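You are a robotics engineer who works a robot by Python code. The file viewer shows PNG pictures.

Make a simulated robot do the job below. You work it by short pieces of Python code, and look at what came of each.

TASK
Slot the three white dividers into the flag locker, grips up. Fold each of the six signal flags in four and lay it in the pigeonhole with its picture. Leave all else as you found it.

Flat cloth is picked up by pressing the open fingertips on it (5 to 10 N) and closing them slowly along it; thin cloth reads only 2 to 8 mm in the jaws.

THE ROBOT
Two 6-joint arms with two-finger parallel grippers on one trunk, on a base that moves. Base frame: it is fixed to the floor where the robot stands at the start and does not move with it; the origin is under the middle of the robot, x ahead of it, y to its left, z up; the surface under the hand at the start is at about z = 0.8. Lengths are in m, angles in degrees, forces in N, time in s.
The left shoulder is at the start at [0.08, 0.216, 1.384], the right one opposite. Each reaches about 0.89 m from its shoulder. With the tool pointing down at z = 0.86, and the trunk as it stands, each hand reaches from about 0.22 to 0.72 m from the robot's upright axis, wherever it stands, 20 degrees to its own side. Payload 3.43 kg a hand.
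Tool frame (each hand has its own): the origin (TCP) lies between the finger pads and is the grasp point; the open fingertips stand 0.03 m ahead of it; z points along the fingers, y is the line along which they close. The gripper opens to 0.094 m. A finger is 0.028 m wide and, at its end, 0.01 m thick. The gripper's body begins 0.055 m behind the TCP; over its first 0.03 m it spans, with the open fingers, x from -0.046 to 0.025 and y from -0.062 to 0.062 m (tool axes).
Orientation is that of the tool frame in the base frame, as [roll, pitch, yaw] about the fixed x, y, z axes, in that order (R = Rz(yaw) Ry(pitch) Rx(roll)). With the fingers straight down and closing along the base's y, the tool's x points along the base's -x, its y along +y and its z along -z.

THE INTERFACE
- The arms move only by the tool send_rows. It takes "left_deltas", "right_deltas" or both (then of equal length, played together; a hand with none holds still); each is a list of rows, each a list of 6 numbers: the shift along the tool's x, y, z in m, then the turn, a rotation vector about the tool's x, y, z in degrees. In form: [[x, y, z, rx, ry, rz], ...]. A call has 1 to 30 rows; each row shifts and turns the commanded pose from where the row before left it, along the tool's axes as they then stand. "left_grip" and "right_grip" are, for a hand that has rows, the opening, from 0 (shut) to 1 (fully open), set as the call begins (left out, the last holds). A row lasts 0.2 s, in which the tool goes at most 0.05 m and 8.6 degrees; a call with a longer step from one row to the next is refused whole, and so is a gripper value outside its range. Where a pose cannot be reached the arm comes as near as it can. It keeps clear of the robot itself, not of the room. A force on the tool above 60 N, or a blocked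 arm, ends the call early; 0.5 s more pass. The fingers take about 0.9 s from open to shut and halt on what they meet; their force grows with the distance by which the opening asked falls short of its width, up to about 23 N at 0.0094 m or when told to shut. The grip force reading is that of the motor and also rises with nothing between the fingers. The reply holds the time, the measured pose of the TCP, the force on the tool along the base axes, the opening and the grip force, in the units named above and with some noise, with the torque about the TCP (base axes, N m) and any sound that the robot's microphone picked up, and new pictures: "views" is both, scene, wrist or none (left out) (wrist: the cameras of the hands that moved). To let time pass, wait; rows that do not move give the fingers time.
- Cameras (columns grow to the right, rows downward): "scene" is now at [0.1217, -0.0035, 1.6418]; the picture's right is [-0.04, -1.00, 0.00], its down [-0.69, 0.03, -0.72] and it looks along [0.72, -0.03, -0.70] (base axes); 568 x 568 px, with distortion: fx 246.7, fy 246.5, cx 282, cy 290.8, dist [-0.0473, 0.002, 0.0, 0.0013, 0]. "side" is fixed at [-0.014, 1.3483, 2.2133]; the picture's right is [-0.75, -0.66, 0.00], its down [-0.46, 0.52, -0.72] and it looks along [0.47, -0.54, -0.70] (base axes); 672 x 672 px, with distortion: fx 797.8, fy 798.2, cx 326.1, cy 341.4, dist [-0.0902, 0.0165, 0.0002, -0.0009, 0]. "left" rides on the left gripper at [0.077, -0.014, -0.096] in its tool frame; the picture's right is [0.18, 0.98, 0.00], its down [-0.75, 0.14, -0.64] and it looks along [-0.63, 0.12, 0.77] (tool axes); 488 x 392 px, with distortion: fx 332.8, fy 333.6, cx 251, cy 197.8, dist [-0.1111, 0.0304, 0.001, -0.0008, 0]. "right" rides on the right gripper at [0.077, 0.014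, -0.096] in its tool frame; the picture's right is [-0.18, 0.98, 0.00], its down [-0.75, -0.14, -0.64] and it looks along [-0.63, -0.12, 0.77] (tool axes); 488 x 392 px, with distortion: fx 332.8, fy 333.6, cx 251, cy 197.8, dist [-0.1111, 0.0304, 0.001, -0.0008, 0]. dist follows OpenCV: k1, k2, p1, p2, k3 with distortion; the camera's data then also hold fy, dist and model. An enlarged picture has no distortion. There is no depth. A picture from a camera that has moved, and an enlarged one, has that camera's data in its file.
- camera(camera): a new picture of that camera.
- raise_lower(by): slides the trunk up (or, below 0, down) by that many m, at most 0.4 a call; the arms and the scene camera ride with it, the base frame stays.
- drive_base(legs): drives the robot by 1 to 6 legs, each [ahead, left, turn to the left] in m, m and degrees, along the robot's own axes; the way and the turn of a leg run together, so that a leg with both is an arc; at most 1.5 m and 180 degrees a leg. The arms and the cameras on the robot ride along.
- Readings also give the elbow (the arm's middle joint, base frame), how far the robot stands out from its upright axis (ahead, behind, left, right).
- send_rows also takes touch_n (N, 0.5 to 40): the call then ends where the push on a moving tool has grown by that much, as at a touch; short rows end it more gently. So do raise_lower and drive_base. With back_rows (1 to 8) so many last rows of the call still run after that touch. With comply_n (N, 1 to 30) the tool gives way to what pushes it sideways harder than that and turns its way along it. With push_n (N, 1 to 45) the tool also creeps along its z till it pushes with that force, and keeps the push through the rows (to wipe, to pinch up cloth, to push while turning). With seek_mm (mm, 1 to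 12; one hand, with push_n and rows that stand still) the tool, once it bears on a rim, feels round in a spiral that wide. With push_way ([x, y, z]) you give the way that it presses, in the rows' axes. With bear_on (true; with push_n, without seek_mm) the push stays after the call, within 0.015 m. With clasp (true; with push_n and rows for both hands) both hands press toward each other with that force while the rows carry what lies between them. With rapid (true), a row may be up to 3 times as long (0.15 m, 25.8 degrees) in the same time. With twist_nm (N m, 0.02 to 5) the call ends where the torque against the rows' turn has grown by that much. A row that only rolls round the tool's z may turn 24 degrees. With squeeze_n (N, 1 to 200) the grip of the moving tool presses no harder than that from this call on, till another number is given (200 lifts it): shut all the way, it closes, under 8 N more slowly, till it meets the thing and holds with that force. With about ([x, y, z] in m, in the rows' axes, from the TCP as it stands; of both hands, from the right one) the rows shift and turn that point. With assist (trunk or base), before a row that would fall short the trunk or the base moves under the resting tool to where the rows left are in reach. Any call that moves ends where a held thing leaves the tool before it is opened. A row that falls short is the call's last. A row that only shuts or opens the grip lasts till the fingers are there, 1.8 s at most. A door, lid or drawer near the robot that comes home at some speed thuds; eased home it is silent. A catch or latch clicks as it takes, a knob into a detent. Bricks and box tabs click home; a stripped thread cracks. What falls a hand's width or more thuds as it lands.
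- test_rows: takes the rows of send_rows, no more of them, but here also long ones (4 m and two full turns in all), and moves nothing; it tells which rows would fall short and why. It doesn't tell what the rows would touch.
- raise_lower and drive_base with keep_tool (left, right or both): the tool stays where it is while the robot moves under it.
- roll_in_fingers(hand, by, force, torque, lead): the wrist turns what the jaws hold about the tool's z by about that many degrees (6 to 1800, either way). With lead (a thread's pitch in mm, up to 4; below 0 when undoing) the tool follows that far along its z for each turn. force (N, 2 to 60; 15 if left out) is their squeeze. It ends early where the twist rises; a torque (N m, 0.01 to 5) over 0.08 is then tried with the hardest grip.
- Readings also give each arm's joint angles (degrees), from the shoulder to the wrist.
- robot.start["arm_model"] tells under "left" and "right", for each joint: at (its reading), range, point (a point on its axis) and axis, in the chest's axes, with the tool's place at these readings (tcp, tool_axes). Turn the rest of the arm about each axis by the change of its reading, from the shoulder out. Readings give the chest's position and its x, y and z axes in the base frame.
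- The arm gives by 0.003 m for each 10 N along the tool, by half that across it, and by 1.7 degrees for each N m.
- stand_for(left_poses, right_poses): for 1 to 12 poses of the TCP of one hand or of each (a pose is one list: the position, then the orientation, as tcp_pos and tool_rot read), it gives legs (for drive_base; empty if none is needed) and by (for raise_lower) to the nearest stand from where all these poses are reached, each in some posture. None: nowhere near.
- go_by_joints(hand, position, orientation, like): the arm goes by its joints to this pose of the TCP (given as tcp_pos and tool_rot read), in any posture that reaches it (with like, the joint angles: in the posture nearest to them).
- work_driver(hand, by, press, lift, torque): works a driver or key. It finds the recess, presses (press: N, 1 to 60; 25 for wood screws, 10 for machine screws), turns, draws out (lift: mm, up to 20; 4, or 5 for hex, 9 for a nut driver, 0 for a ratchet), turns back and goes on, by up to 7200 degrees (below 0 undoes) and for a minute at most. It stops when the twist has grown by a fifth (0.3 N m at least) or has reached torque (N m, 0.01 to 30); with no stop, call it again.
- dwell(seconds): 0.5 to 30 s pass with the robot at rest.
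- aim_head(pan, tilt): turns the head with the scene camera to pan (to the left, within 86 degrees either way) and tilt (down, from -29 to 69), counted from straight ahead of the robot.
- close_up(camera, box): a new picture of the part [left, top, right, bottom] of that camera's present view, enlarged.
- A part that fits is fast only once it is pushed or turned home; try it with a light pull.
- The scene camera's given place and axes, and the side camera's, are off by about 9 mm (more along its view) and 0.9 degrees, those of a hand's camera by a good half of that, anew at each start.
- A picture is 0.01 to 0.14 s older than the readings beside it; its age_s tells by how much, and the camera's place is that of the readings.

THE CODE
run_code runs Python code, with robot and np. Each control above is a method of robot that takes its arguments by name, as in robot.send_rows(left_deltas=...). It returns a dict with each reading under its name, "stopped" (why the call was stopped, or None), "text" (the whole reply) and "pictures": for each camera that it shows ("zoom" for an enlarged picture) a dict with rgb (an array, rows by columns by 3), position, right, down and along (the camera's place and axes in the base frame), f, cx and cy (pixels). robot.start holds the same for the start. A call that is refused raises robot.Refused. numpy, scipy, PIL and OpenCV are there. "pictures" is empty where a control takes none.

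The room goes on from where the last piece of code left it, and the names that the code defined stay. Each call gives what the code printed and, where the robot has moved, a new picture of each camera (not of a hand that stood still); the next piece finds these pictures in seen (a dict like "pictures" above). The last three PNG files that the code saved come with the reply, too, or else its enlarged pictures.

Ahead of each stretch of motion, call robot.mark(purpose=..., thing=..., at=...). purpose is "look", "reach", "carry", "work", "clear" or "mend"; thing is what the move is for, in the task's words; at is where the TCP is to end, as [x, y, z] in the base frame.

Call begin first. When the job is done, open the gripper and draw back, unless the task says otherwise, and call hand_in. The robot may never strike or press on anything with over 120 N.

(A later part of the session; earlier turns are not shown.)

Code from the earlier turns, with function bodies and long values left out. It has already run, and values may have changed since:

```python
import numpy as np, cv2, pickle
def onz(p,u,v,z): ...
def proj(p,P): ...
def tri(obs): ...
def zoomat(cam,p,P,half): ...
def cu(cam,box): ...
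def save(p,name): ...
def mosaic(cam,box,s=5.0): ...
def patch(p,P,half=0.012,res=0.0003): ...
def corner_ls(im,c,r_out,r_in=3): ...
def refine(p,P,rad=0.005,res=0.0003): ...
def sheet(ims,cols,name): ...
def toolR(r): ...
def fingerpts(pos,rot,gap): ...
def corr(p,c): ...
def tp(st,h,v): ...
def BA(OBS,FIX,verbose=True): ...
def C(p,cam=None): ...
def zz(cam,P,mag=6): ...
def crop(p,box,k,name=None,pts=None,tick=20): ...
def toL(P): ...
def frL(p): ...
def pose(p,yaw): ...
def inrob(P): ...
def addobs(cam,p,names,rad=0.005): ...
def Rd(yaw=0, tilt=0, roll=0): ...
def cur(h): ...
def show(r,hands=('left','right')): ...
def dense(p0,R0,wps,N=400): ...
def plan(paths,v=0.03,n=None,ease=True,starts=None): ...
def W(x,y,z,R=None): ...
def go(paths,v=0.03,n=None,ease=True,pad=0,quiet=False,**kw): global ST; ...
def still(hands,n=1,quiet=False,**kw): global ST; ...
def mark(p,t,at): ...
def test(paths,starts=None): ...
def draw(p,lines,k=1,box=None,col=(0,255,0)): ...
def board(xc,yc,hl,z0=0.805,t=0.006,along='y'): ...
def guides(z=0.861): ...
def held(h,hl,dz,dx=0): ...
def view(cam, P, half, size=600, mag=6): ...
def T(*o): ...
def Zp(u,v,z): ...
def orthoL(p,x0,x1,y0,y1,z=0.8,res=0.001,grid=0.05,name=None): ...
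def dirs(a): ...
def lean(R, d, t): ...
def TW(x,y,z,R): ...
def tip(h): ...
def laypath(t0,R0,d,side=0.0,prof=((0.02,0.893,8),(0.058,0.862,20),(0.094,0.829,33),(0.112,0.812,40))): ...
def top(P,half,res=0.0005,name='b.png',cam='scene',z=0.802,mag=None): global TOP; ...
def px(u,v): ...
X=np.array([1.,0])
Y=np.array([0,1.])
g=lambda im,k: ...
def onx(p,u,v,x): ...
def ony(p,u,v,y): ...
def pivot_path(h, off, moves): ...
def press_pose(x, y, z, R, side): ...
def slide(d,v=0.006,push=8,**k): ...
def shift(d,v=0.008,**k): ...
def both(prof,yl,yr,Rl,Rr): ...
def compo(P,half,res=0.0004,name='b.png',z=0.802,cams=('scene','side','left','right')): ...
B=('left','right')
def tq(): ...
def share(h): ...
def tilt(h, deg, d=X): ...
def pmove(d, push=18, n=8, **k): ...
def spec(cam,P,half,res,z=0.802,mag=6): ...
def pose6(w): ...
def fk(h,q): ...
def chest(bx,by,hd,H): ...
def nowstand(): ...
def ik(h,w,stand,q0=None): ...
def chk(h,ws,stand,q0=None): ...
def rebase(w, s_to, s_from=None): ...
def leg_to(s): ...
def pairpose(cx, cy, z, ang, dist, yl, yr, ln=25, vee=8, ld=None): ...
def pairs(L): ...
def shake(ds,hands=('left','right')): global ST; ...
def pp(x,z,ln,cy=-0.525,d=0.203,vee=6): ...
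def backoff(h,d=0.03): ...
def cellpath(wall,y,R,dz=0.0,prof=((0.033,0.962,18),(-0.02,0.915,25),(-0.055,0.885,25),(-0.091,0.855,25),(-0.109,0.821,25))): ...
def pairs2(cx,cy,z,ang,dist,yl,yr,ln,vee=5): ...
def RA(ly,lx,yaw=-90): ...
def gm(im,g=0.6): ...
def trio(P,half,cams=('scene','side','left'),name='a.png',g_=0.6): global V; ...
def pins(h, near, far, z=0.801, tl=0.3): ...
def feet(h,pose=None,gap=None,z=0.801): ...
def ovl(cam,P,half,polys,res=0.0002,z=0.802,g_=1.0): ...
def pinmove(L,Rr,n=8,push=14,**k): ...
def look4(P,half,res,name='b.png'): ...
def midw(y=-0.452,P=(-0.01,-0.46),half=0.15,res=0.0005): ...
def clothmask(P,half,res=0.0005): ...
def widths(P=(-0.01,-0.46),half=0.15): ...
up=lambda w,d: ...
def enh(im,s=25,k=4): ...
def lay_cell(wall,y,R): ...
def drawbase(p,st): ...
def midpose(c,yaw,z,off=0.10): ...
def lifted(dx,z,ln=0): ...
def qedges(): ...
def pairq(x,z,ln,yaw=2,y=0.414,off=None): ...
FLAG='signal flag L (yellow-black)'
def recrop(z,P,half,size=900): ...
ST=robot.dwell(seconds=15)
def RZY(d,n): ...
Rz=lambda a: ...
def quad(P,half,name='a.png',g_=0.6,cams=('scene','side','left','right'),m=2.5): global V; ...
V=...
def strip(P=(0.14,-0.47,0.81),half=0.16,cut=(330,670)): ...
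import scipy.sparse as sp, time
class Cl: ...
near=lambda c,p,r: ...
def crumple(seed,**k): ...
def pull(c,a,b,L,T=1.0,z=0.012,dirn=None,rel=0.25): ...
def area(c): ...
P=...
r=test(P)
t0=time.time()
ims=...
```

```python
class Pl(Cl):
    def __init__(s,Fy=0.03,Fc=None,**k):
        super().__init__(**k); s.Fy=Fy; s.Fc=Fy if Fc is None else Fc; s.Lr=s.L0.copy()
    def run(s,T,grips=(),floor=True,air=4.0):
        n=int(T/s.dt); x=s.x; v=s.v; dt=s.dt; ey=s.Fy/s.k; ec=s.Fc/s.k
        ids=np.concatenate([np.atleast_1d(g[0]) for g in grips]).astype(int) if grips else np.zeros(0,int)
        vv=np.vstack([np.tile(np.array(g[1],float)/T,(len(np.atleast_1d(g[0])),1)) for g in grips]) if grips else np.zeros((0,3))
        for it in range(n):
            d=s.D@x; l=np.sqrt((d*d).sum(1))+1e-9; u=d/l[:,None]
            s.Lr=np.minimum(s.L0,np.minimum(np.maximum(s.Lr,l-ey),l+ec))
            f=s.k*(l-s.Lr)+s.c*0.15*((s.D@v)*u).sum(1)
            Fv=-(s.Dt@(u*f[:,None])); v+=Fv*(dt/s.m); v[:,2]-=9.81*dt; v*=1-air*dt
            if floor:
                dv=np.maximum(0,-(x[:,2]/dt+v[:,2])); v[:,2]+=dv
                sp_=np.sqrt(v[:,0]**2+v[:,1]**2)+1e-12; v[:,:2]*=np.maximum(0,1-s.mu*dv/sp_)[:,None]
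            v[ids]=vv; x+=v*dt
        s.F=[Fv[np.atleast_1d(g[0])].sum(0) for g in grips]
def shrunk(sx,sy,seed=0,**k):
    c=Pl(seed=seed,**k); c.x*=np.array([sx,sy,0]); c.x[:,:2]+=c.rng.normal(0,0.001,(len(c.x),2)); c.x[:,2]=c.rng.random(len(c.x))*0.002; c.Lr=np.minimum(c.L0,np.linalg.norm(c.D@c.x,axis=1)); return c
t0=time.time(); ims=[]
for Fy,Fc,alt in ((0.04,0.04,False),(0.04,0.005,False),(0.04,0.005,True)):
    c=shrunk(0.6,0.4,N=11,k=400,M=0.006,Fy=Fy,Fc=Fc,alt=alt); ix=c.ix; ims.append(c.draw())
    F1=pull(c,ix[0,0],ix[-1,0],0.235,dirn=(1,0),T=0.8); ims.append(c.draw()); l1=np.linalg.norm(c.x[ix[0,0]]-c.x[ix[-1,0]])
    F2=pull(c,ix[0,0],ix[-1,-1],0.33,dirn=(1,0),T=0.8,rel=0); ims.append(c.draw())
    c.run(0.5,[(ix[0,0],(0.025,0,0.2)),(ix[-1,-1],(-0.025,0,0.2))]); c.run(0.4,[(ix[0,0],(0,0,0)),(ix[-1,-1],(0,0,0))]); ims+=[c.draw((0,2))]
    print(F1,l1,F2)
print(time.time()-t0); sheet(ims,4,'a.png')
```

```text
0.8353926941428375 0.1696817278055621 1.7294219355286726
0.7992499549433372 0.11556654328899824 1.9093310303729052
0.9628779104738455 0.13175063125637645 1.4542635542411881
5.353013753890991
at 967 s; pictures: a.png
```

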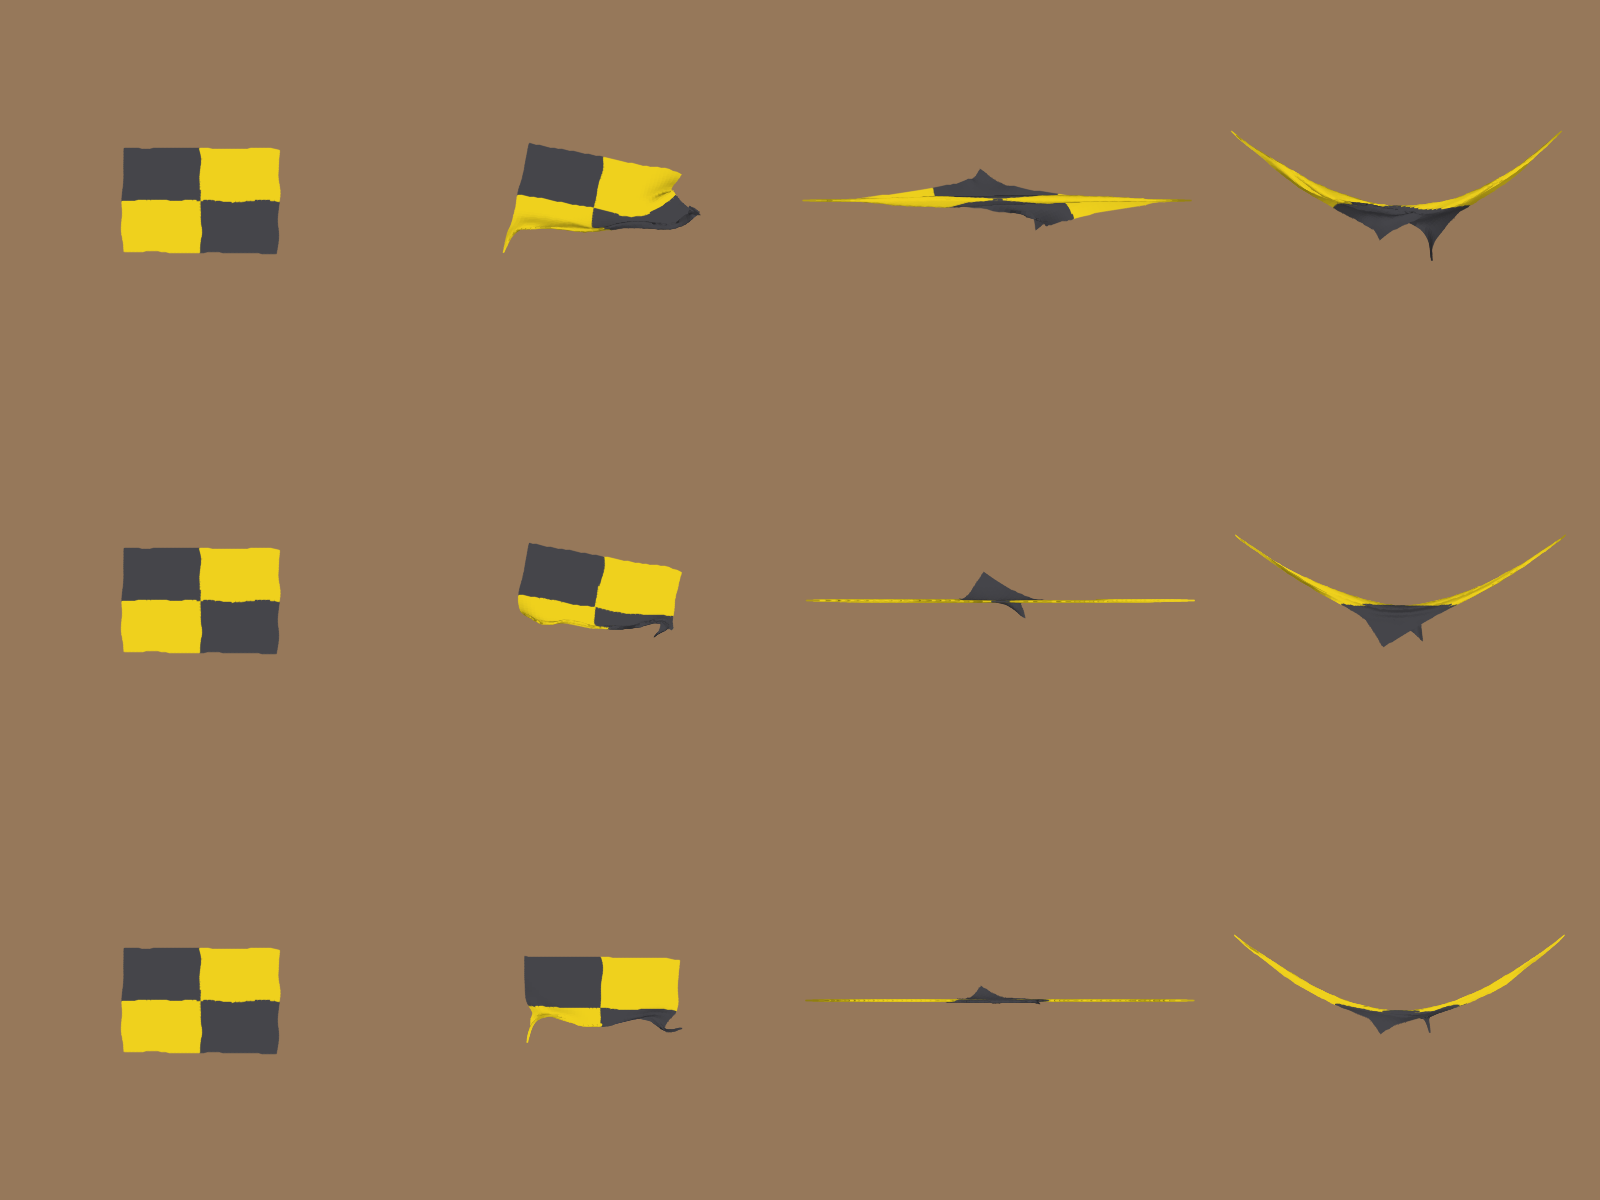

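```python
m0=Cl(N=11); NV=len(m0.x0); E_=m0.E; T_=m0.T; ixx=m0.ix
Dd=m0.D.astype(np.float32); Dtt=m0.Dt.astype(np.float32); L0_=m0.L0.astype(np.float32)[:,None]
def sim2(x,mask,disp,T=0.5,Fy=0.04,Fc=0.025,k=200.,m=1e-4,fr=4e-4,hold=0.25):
    # x (n,B,2) ; mask (n,B) ; disp (n,B,2): batch, flat on the table
    x=x.astype(np.float32).copy(); n,Bn,_=x.shape; v=np.zeros_like(x); dt=np.float32(0.55*np.sqrt(m/k)); ns=int(T/dt); nh=int(ns*hold)
    d=(Dd@x.reshape(n,-1)).reshape(-1,Bn,2); Lr=np.minimum(L0_,np.sqrt((d*d).sum(2))); vg=(disp/(ns*dt)).astype(np.float32); M=mask[...,None]; c=np.float32(0.1*np.sqrt(k*m)/dt); lp=np.sqrt((d*d).sum(2))
    for it in range(ns+nh):
        d=(Dd@x.reshape(n,-1)).reshape(-1,Bn,2); l=np.sqrt(d[...,0]**2+d[...,1]**2)+1e-6
        Lr=np.minimum(L0_,np.maximum(np.minimum(np.maximum(Lr,l-Fy/k),l+Fc/k),0.002))
        f=(k*(l-Lr)+c*(l-lp))/l; lp=l
        Fv=(Dtt@(d*f[...,None]).reshape(len(l),-1)).reshape(n,Bn,2); v-=Fv*(dt/m)
        v*=((1-(8 if it<ns else 150)*dt)*np.maximum(0,1-(fr/m*dt)/(np.sqrt(v[...,0]**2+v[...,1]**2)+1e-9)))[...,None]
        if it<ns: v=np.where(M,vg,v)
        x+=v*dt
    return x
def tarea(x):
    a,b,c=x[T_[:,0]],x[T_[:,1]],x[T_[:,2]]; u,w=b-a,c-a
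    return (u[...,0]*w[...,1]-u[...,1]*w[...,0]).sum(0)/2/0.0484
def foot(x,p,ang=0,h=(0.006,0.015)):
    r=x-np.array(p); e=np.array([np.cos(ang),np.sin(ang)]); return (abs(r@e)<h[0])&(abs(r@np.array([-e[1],e[0]]))<h[1])
def one(x,acts,**k):
    M=np.zeros(NV,bool); Dp=np.zeros((NV,2))
    for m_,d in acts:
        if not(isinstance(m_,np.ndarray) and m_.dtype==bool): q=np.zeros(NV,bool); q[m_]=True; m_=q
        M|=m_; Dp[m_]=d
    return sim2(x[:,None],M[:,None],Dp[:,None],**k)[:,0]
def dr(x,size=320,half=0.175):
    m0.x=np.c_[x,np.zeros(NV)].astype(float); im=m0.draw(size=size,half=half); cv2.putText(im,'%.2f'%tarea(x),(5,20),0,0.6,(255,255,255),1); return im
R45=np.array([[1,-1],[1,1]])/np.sqrt(2); XT=m0.x0[:,:2]@R45   # true flat flag, diagonal along x
t0=time.time(); x=XT*np.array([0.5,0.35]); a_,b_=ixx[0,0],ixx[-1,-1]
x=one(x,[(a_,XT[a_]-x[a_]),(b_,XT[b_]-x[b_])]); XS=x.copy(); ims=[dr(x)]
pn=lambda x,c,ang,s:foot(x,np.array(c)+s/2*np.array([np.cos(ang),np.sin(ang)]),ang)|foot(x,np.array(c)-s/2*np.array([np.cos(ang),np.sin(ang)]),ang)
for cidx in (ixx[-1,0],ixx[0,-1]):
    x=one(x,[(pn(x,(0,0),0,0.104),(0,0)),(cidx,XT[cidx]-x[cidx])]); ims.append(dr(x))
for rep in range(2):
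  for i,j in (((5,0),(5,10)),((0,5),(10,5)),((0,0),(10,10)),((0,10),(10,0))):
    i,j=ixx[i],ixx[j]; x=one(x,[(i,XT[i]-x[i]),(j,XT[j]-x[j])]); ims.append(dr(x))
print(time.time()-t0); sheet(ims,4,'a.png')
```

```text
2.3740475177764893
at 967 s; pictures: a.png
```

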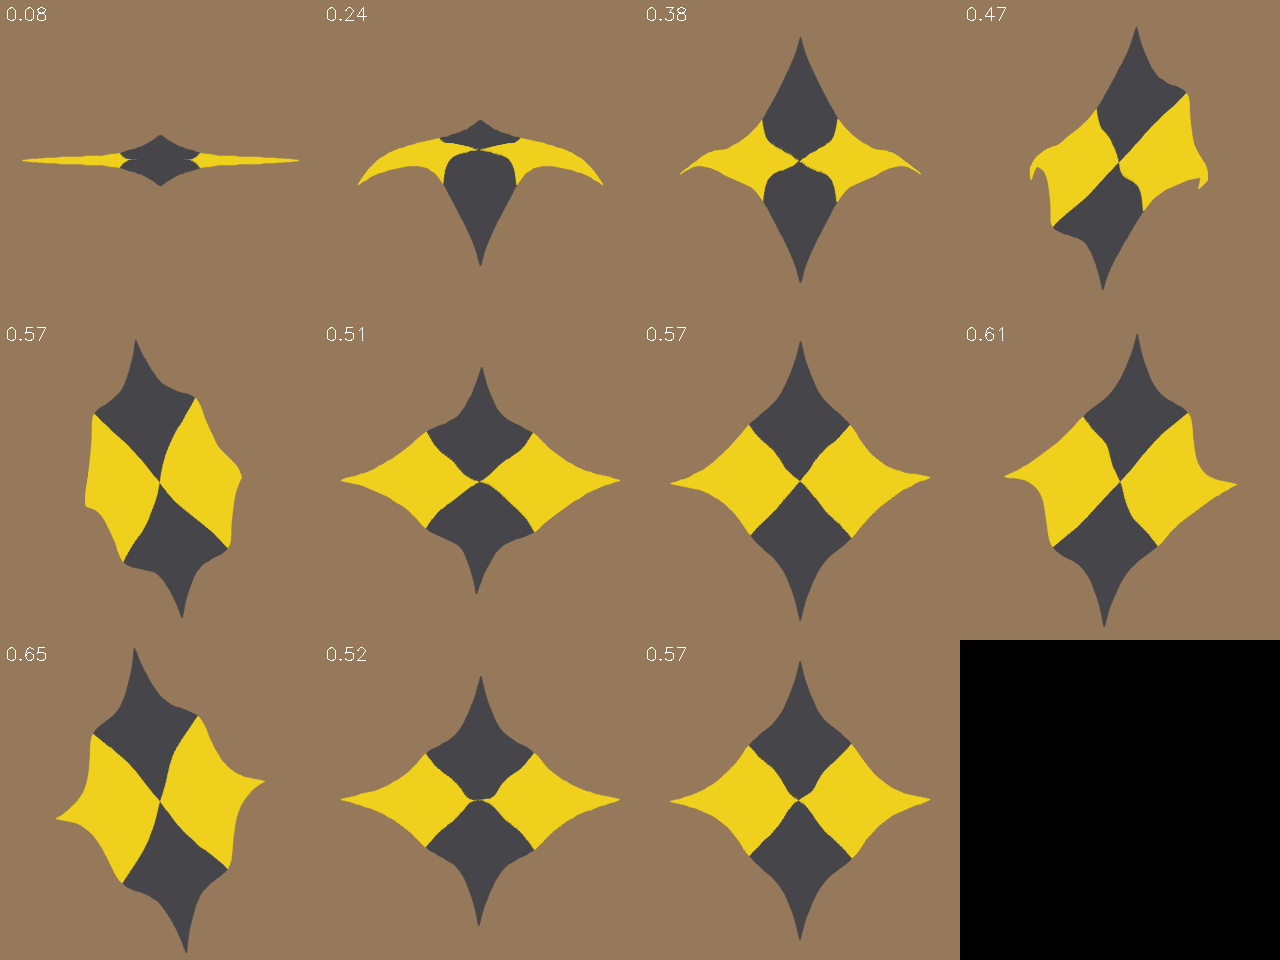

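```python
bd=np.r_[ixx[:-1,0],ixx[-1,:-1],ixx[:0:-1,-1],ixx[0,:0:-1]]; DT=np.linalg.norm(XT[:,None]-XT[None],axis=2)
def cand(x,rng,rad=0.008):
    while True:
        def side(k0):
            for _ in range(30):
                k1=(k0+rng.integers(0,16))%40
                if np.linalg.norm(x[bd[k0]]-x[bd[k1]])<=0.104: return bd[k0],bd[k1],k1
            return bd[k0],bd[k0],k0
        k0=rng.integers(40); a1,a2,k1=side(k0); b1,b2,_=side((k1+rng.integers(5,24))%40)
        if min(np.linalg.norm(x[a]-x[b]) for a in(a1,a2) for b in(b1,b2))<0.035: continue
        H=lambda *q:np.any([np.linalg.norm(x-x[i],axis=1)<rad for i in q],0); A,Bm=H(a1,a2),H(b1,b2)
        d=x[[b1,b2]].mean(0)-x[[a1,a2]].mean(0)
        if np.linalg.norm(d)<0.035: continue
        d/=np.linalg.norm(d); th=rng.normal(0,0.3); d=np.array([[np.cos(th),-np.sin(th)],[np.sin(th),np.cos(th)]])@d
        r=x[Bm][None]-x[A][:,None]; Lm=DT[np.ix_(A,Bm)]*1.01; pr=r@d; disc=pr**2-(r*r).sum(2)+Lm**2
        if disc.min()<0: continue
        t=(-pr+np.sqrt(disc)).min()
        if t>0.008: return A,Bm,d*t,(a1,a2,b1,b2)
def greedy(x,steps,Bn=64,seed=0,**k):
    rng=np.random.default_rng(seed); ims=[dr(x)]
    for s in range(steps):
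        cs=[cand(x,rng) for _ in range(Bn)]; M=np.stack([c[0]|c[1] for c in cs],1); Dp=np.stack([(c[1][:,None]*1.0-c[0][:,None])*c[2]/2 for c in cs],1)
        y=sim2(np.repeat(x[:,None],Bn,1),M,Dp,T=0.35,**k); j=np.argmax(tarea(y)); x=y[:,j]-y[:,j].mean(0); im=dr(x)
        for q,i in enumerate(cs[j][3]): cv2.circle(im,(int(160+x[i,0]/0.175*160),int(160-x[i,1]/0.175*160)),5,(255,0,0) if q<2 else (0,0,255),-1)
        ims.append(im)
    return ims
t0=time.time(); ims=greedy(XS,9,Bn=96,Fc=0.008)+greedy(XS,9,Bn=96,Fc=0.025); print(time.time()-t0); sheet(ims,5,'a.png')
```

```text
15.371385335922241
at 967 s; pictures: a.png
```

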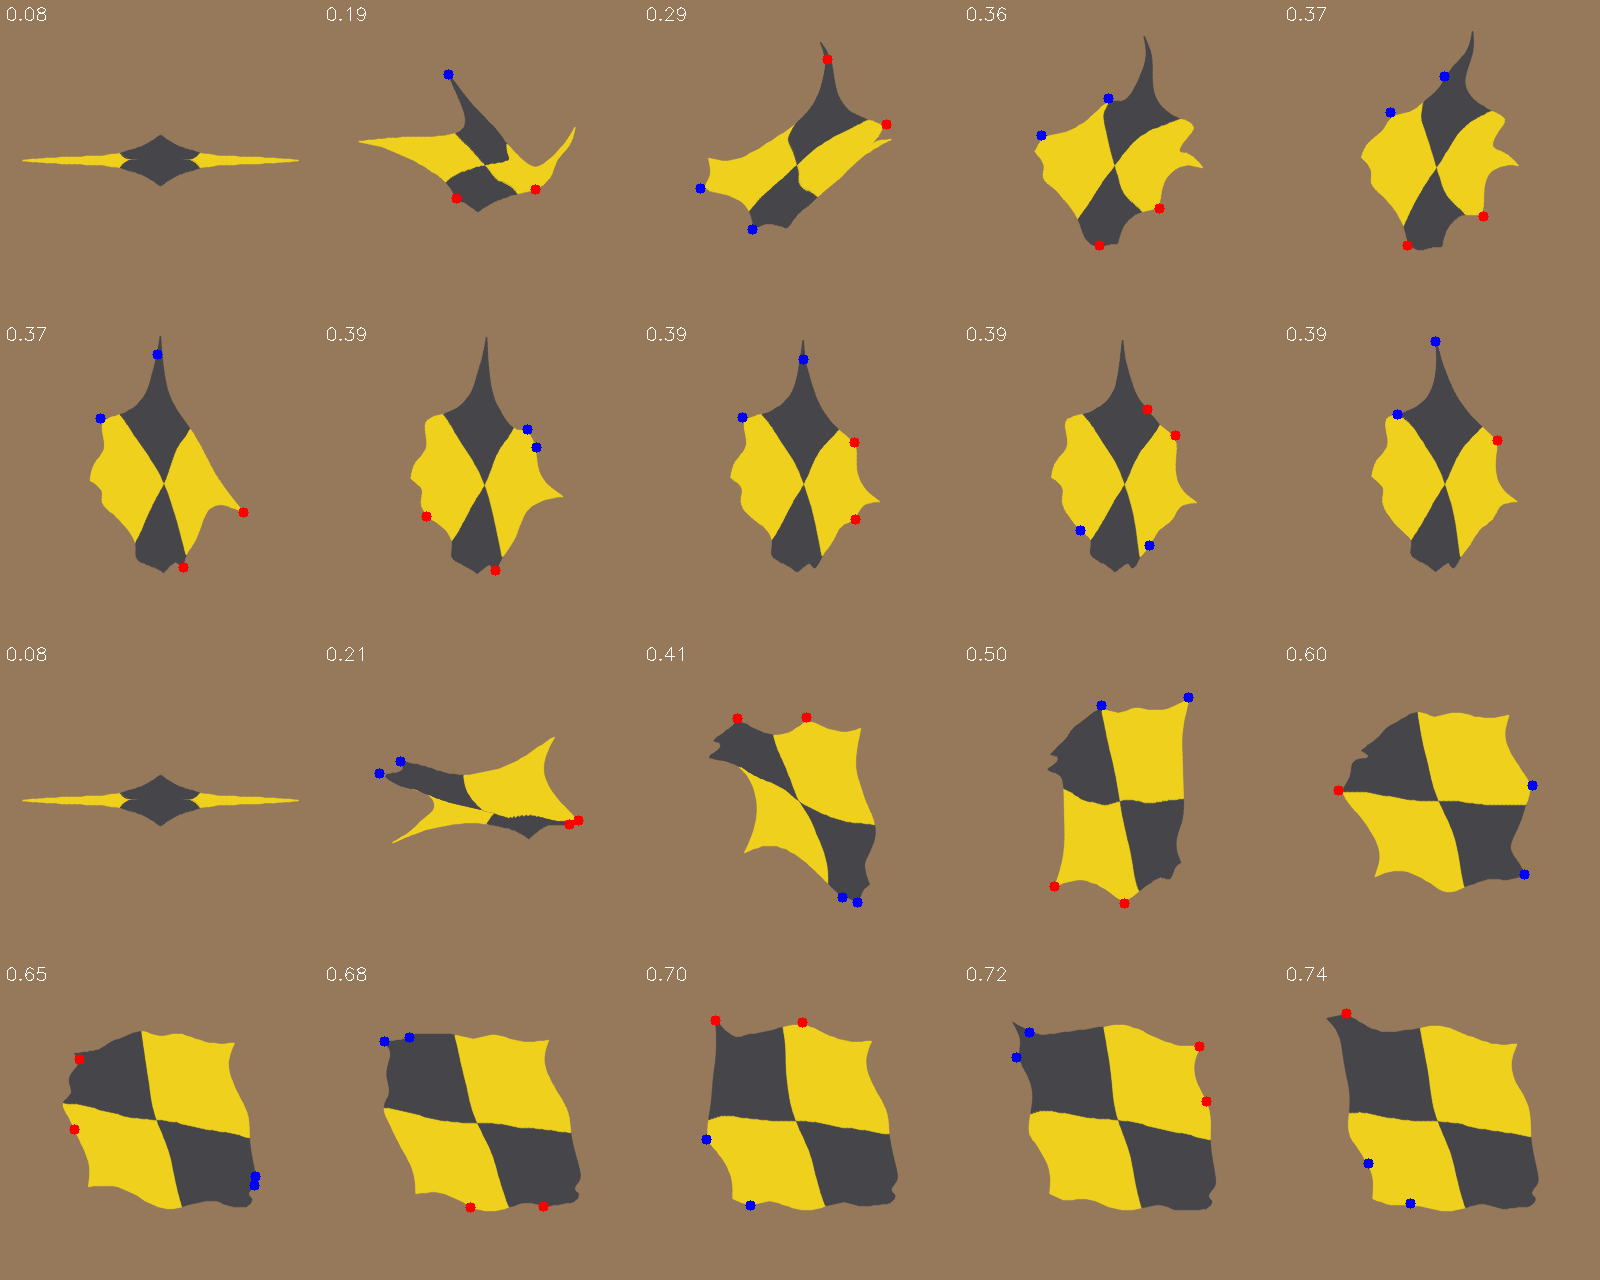

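```python
quad([0.145,-0.49,0.915],0.075,m=2.2,g_=0.55)
```

```text
at 968 s; pictures: a.png
```

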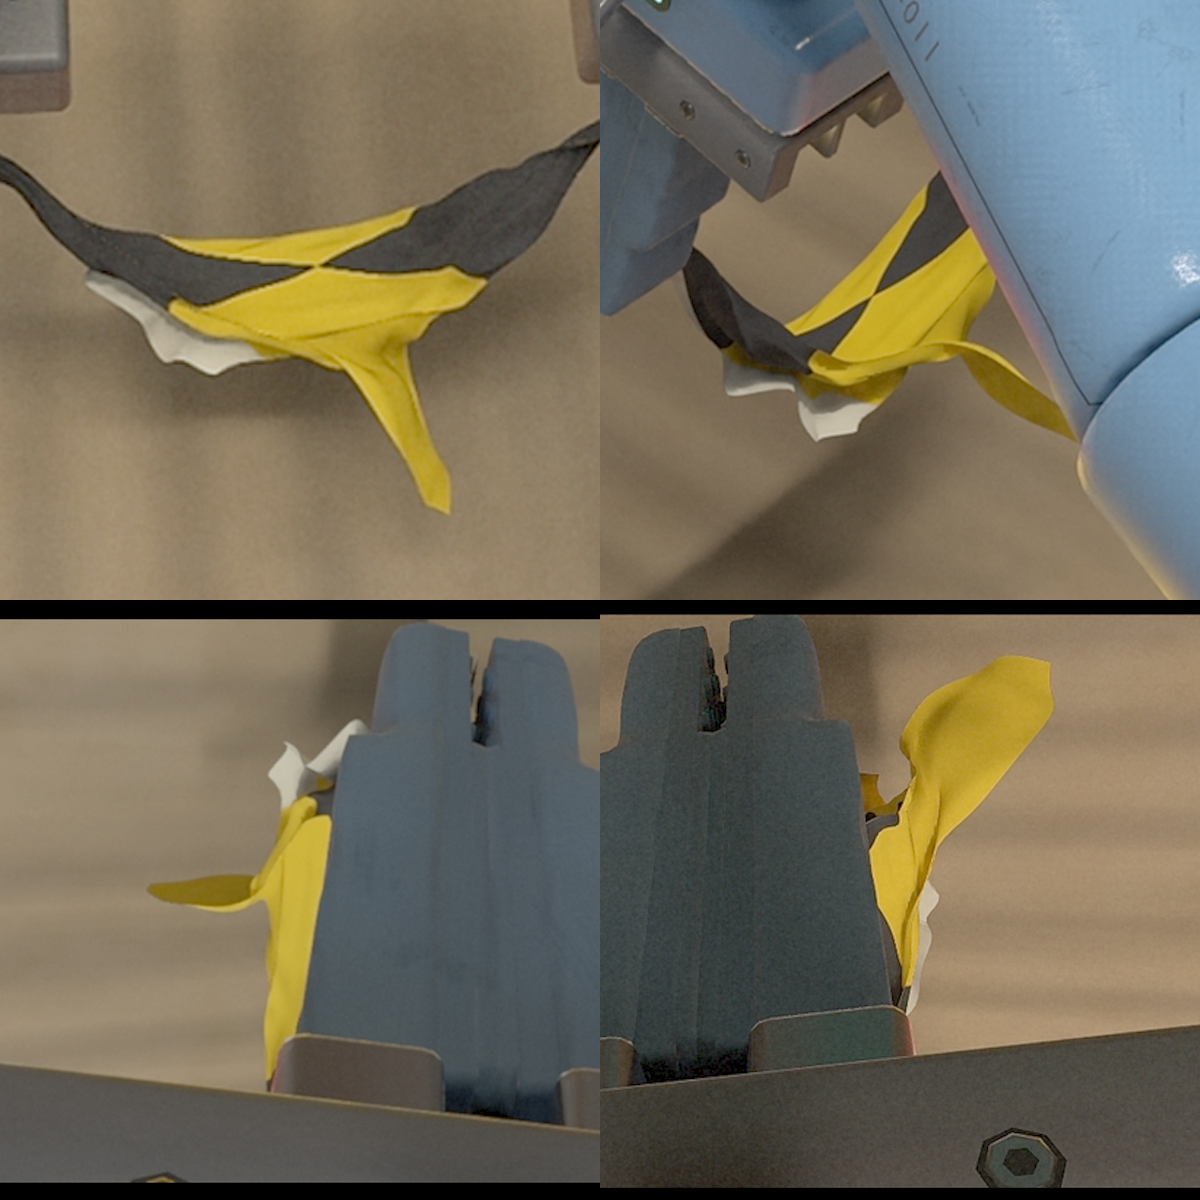

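```python
def T3(n,**o):
    Pp,er=tri([(V[k],*uv) for k,uv in o.items()]); print(n,toL(Pp).round(4),er); return toL(Pp)
T3('centre',scene=(316,266),side=(270,301))
T3('Yf',scene=(449,513),left=(147,290),right=(451,63))
T3('tape1',scene=(167,363),side=(217,441),left=(287,142))
T3('tape2',scene=(214,374),side=(257,432),left=(268,175))
T3('tape0',scene=(87,285),side=(128,395))
T3('tape end',scene=(262,358),side=(279,404))
T3('bottom mid',scene=(175,302),side=(213,355))
T3('hoist mid',side=(126,350),scene=(90,262))
print(tip('left'),tip('right'))
```

```text
centre [ 0.1598 -0.4955  0.9028] [0.0003, 0.0003]
Yf [ 0.11   -0.5275  0.8673] [0.0012, 0.001, 0.0011]
tape1 [ 0.1415 -0.4568  0.8921] [0.0005, 0.0008, 0.0012]
tape2 [ 0.1383 -0.4684  0.8901] [0.0004, 0.001, 0.0011]
tape0 [ 0.1539 -0.4368  0.9111] [0.0003, 0.0003]
tape end [ 0.1429 -0.4809  0.8879] [0.0005, 0.0005]
bottom mid [ 0.1458 -0.4587  0.9156] [0.0001, 0.0001]
hoist mid [ 0.1545 -0.4376  0.924 ] [0.0013, 0.0013]
[ 0.1498 -0.3899  0.9847] [ 0.1502 -0.5899  0.985 ]
at 968 s; pictures: none, as the robot has not moved
```

```python
prof=[(0.105,0.93,10,0.100),(0.098,0.895,6,0.100),(0.118,0.858,3,0.104),(0.14,0.83,1,0.110),(0.152,0.81,0,0.113)]
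P={'left':[TW(x,-0.475+s,z,lean(Rd(-90),X,t)) for x,z,t,s in prof],'right':[TW(x,-0.475-s,z,lean(Rd(90),X,t)) for x,z,t,s in prof]}
r=test(P)
if r['text'].startswith('every'):
    mark('mend',FLAG,toL(P['right'][-1][0]))
    go(P,v=0.02,quiet=True)
    still(B,2,quiet=True,left_grip=0.16,right_grip=0.16)
    go({'left':[TW(0.152,-0.352,0.835,Rd(-90)),TW(0.135,-0.365,0.875,Rd(-65))],'right':[TW(0.152,-0.598,0.835,Rd(90)),TW(0.125,-0.575,0.875,Rd(85))]},v=0.022,right_grip=0.3,left_grip=0.8)
    quad([0.125,-0.475,0.81],0.13,m=1.2,g_=0.55)
```

```text
every row is in reach
t=974.1 stop=None H=1.496 base=[0.3746, 0.2049, -3.5]
 left L=[ 0.1351 -0.3655  0.9054] rot=[-179.8, -0.2, 111.8] F=[0.3, 1.6, -2.7] gap=0.0750 gf=0.1 J=[-16.9, 18.8, 0.0, 68.1, 0.0, -87.2, -47.9]
 right L=[ 0.1243 -0.5747  0.9043] rot=[-179.6, -0.1, -98.2] F=[3.9, 0.5, -0.9] gap=0.0278 gf=0.1 J=[-11.3, 14.6, 0.0, 73.9, -0.2, -88.2, -74.0]
left joints allow a turn about the tool's z of: [120.0, -220.0]
right joints allow a turn about the tool's z of: [240.0, -90.0]
at 974 s; pictures: scene, right, left, side, a.png
```

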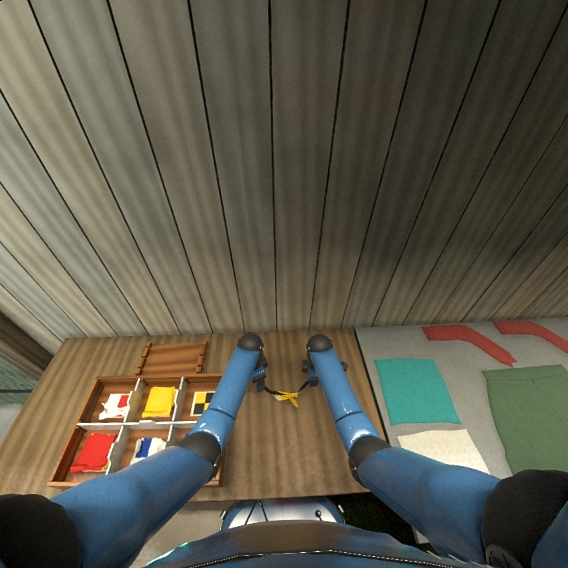

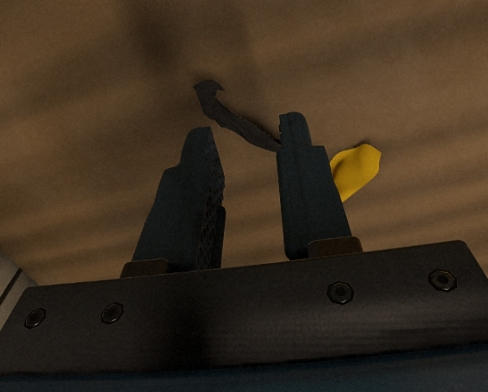

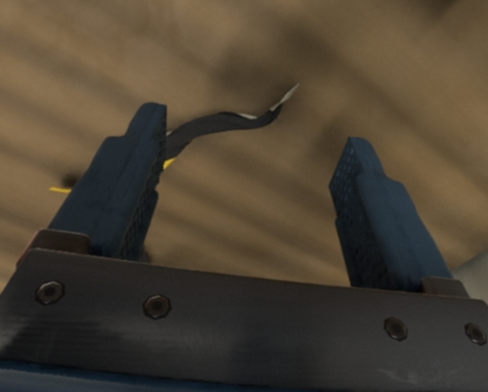

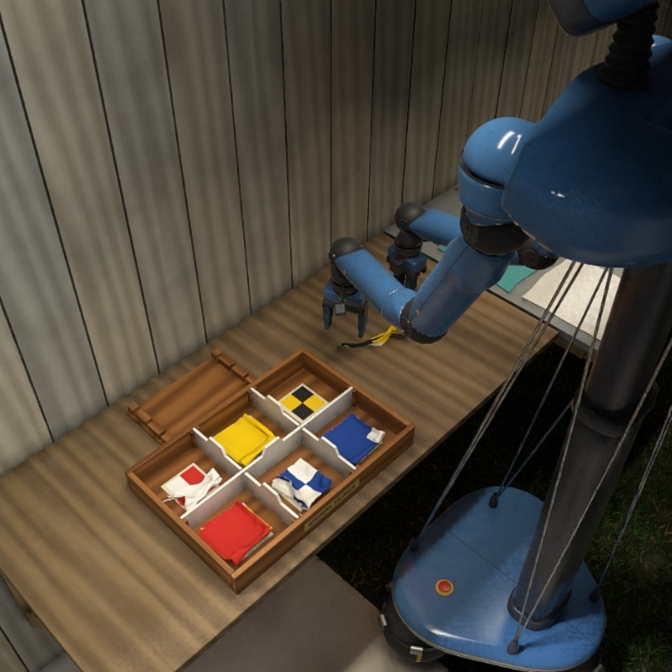

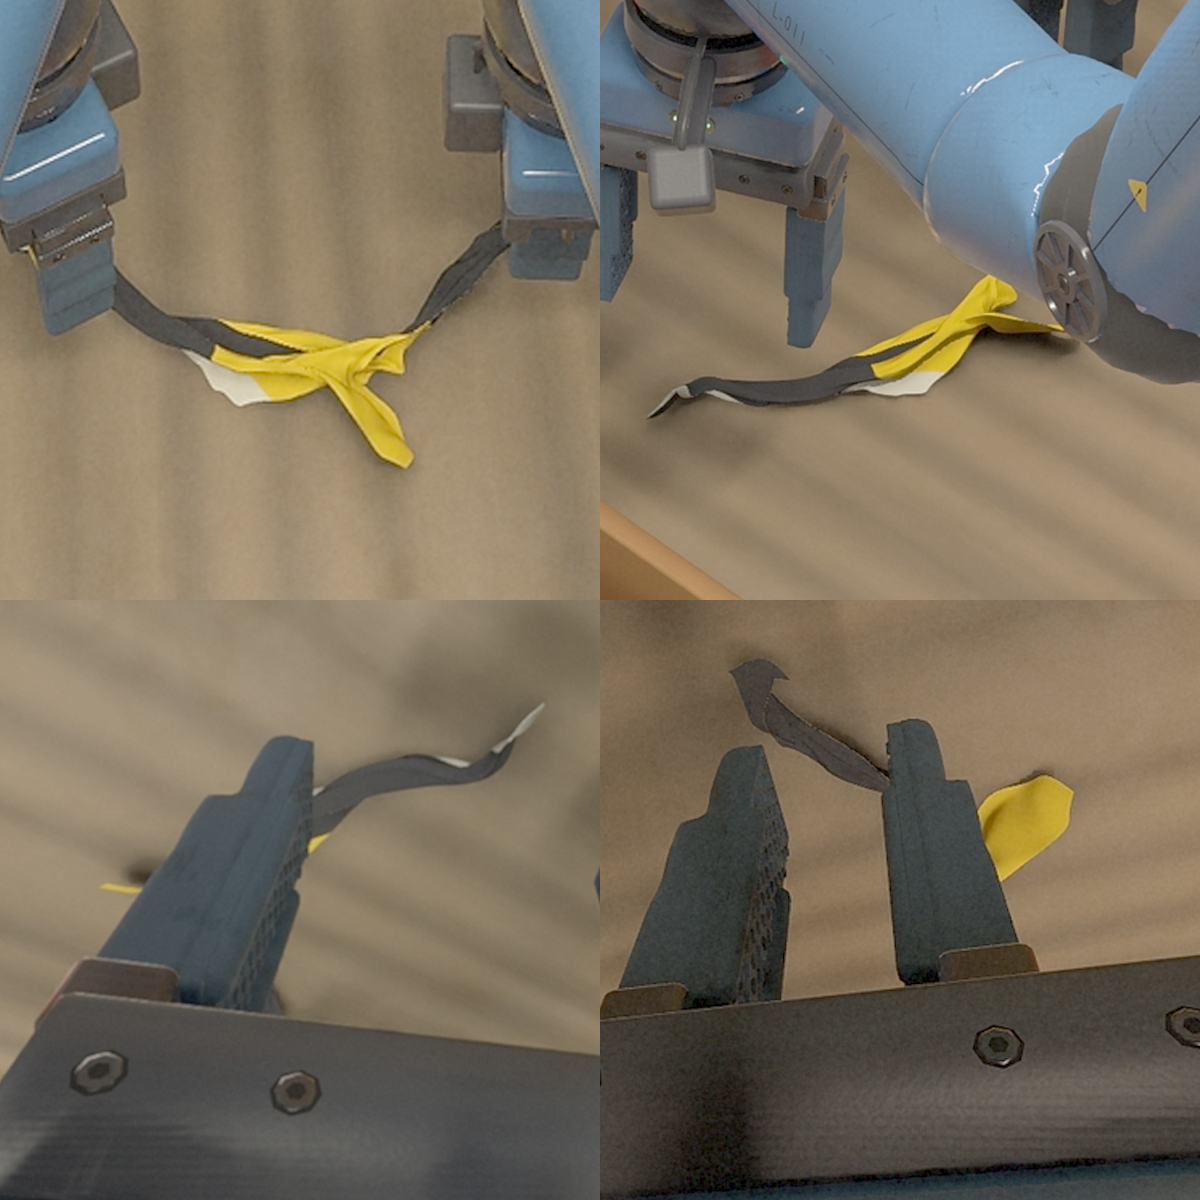

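```python
V={k:view(k,frL([0.095,-0.475,0.81]),0.065,900,mag=6) for k in ('scene','side')}
sheet([gm(V[k]['rgb'],0.55) for k in V],2,'a.png')
V2={'left':view('left',frL([0.145,-0.37,0.81]),0.04,600,mag=3),'right':view('right',frL([0.115,-0.555,0.81]),0.06,600,mag=2),'side':view('side',frL([0.145,-0.37,0.81]),0.04,600,mag=6)}
sheet([gm(V2[k]['rgb'],0.5) for k in V2],3,'b.png')
```

```text
at 974 s; pictures: a.png, b.png
```

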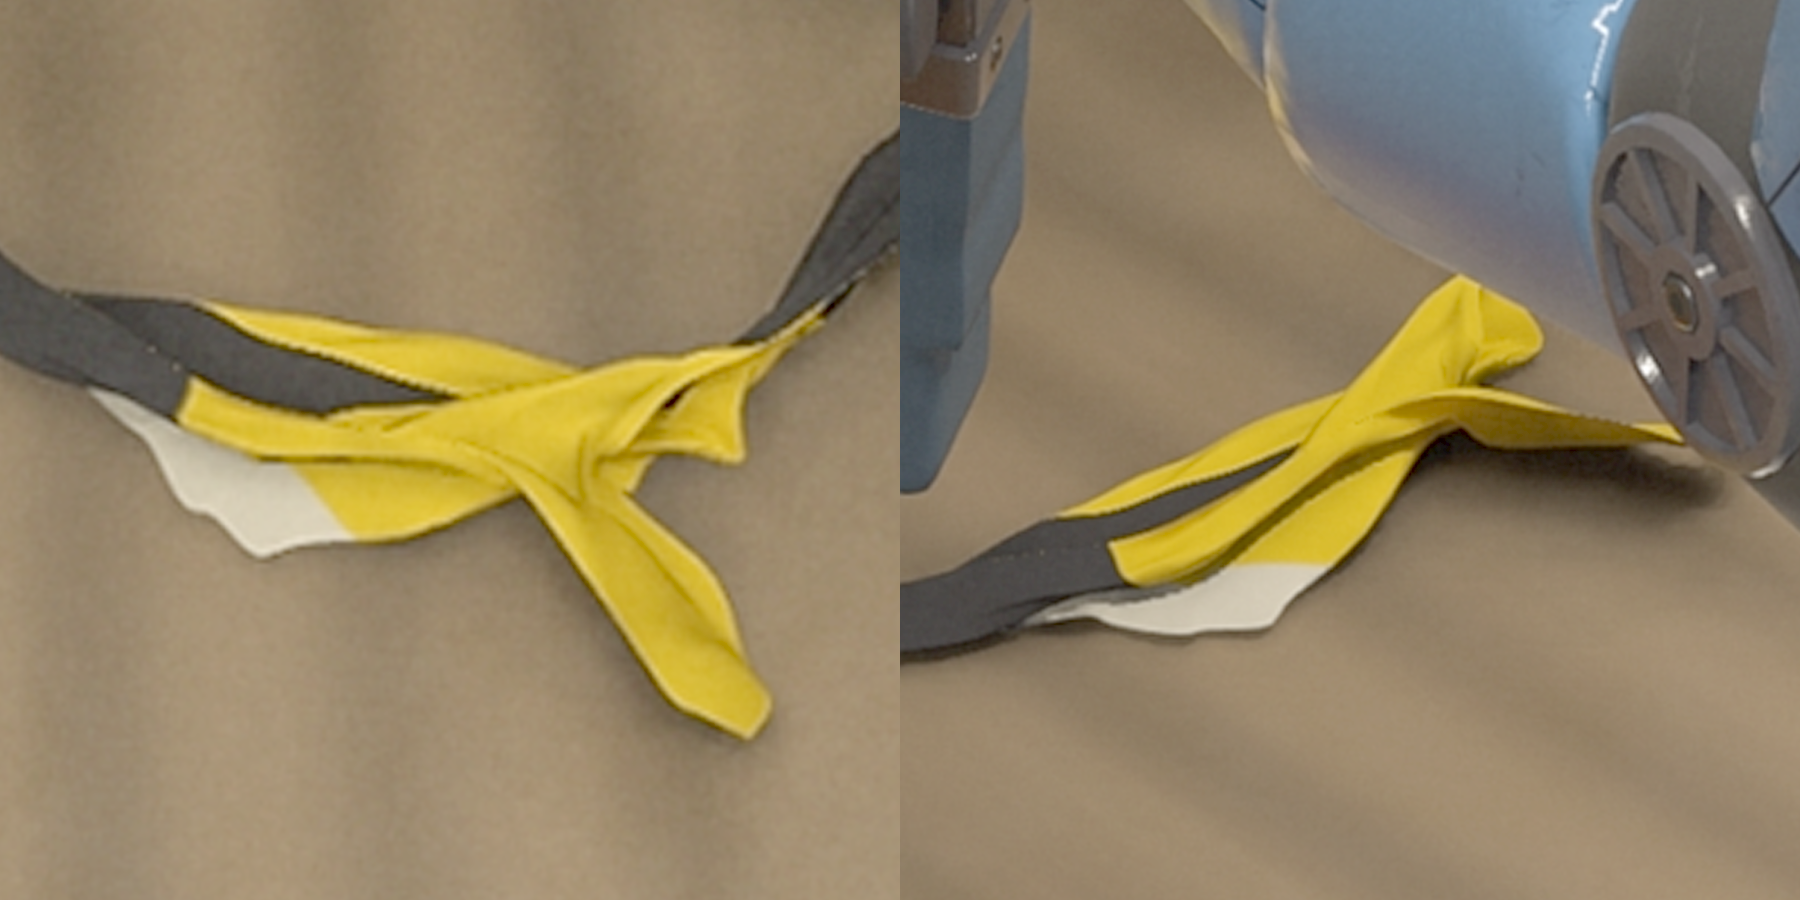

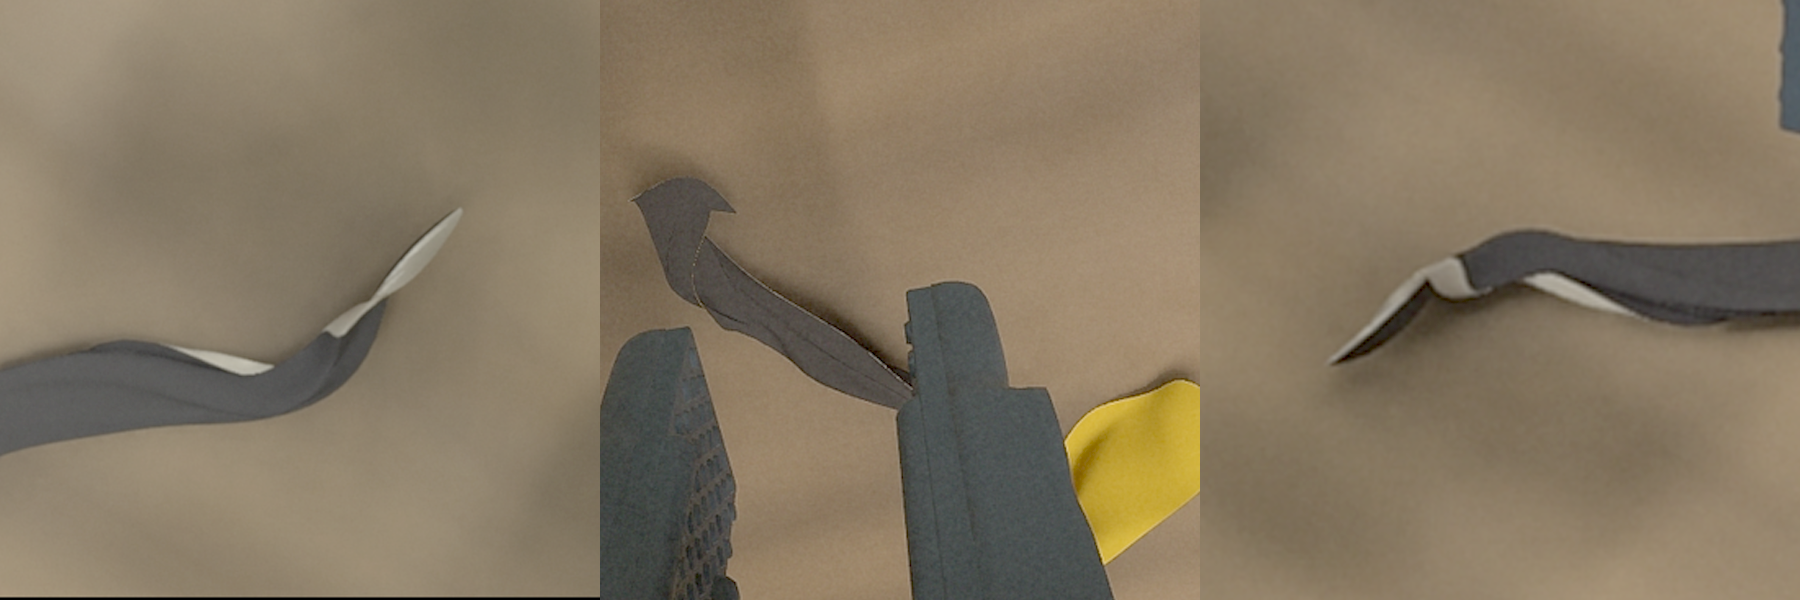

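```python
Yh=T3('Yh',scene=(260,557),side=(372,627)); T3('tape b',scene=(190,508),side=(292,636)); T3('tape in',scene=(357,541),side=(428,566))
T3('bottom mid',scene=(180,415),side=(228,583)); T3('fly bump',scene=(742,460),side=(642,345)); T3('neck',scene=(520,480),side=(565,430))
V.update({'left':V2['left'],'right':V2['right'],'s2':V2['side']})
Bh=T3('Bh',left=(462,208),s2=(130,363)); T3('Bh kink',left=(375,300),s2=(232,278))
Yf=T3('Yf',scene=(752,740),right=(583,380)); T3('Yf b',scene=(772,697),right=(505,405))
print([toL(onz(V['right'],u,v,0.803)).round(4) for u,v in[(32,200),(135,212),(85,178),(100,300)]])
```

```text
Yh [ 0.0847 -0.4471  0.8008] [0.0001, 0.0001]
tape b [ 0.0916 -0.4373  0.8013] [0.0003, 0.0003]
tape in [ 0.0861 -0.461   0.8022] [0.0003, 0.0003]
bottom mid [ 0.1035 -0.4363  0.8046] [0.0005, 0.0005]
fly bump [ 0.0946 -0.5175  0.8025] [0.0001, 0.0001]
neck [ 0.0855 -0.4854  0.8152] [0.0027, 0.0027]
Bh [ 0.1561 -0.349   0.8053] [0.0001, 0.0001]
Bh kink [ 0.1513 -0.3629  0.8148] [0.0003, 0.0003]
Yf [ 0.058  -0.5151  0.7984] [0.0012, 0.0012]
Yf b [ 0.0701 -0.5156  0.7961] [0.0073, 0.0073]
[array([ 0.1613, -0.5856,  0.803 ]), array([ 0.1427, -0.5781,  0.803 ]), array([ 0.1499, -0.587 ,  0.803 ]), array([ 0.1555, -0.5622,  0.803 ])]
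at 974 s; pictures: none, as the robot has not moved
```

```python
P={'right':[TW(0.085,-0.53,0.862,Rd(60)),TW(0.0645,-0.5095,0.83,Rd(45)),TW(0.064,-0.509,0.8022,Rd(45))]}
r=test(P)
if r['text'].startswith('every'):
    mark('mend',FLAG,toL(P['right'][-1][0]))
    go(P,v=0.02,quiet=True,right_grip=0.3)
    f0=view('right',frL([0.064,-0.509,0.805]),0.035,600,3)
    still(['right'],5,right_grip=0)
    if ST['right_finger_gap']>0.001:
        RL_=lean(Rd(-90),-Y,24)
        P={'right':[TW(0.075,-0.507,0.822,lean(Rd(60),Y,12)),TW(0.095,-0.512,0.836,lean(Rd(85),Y,26))],'left':[TW(0.11,-0.40,0.862,lean(Rd(-78),-Y,14)),TW(0.083,-0.452,0.835,RL_)]}
        r=test(P)
        if r['text'].startswith('every'): go(P,v=0.018,left_grip=0)
    V={k:view(k,frL([0.09,-0.47,0.81]),0.06,600,mag=(6 if k=='scene' else 2)) for k in ('scene','left')}
    sheet([gm(x['rgb'],0.55) for x in (f0,V['scene'],V['left'])],3,'a.png')
```

```text
every row is in reach
t=979.1 stop=None H=1.496 base=[0.3746, 0.2048, -3.5]
 right L=[ 0.0648 -0.5088  0.833 ] rot=[179.8, -0.2, -138.3] F=[1.5, 0.9, -1.1] gap=0.0018 gf=23.5 J=[-21.9, 11.1, 0.0, 65.6, 0.1, -77.0, -23.3]
left_mean force: [0.34, 1.59, -2.77]
right_mean force: [1.46, 1.14, -1.01]
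right joints allow a turn about the tool's z of: [190.0, -140.0]
every row is in reach
t=982.8 stop=None H=1.496 base=[0.3746, 0.2048, -3.5]
 right L=[ 0.0952 -0.5251  0.8626] rot=[177.7, 26.2, -98.4] F=[1.8, 0.5, -0.7] gap=0.0018 gf=23.5 J=[-6.3, 11.1, 0.0, 67.2, 26.8, -76.8, -85.1]
 left L=[ 0.0833 -0.4394  0.8623] rot=[179.8, 23.9, 86.9] F=[0.7, 1.0, -0.5] gap=0.0000 gf=16.8 J=[-17.9, 11.6, 0.0, 67.2, 23.8, -72.3, -77.8]
left joints allow a turn about the tool's z of: [90.0, -250.0]
right joints allow a turn about the tool's z of: [250.0, -80.0]
at 983 s; pictures: scene, right, left, side, a.png
```

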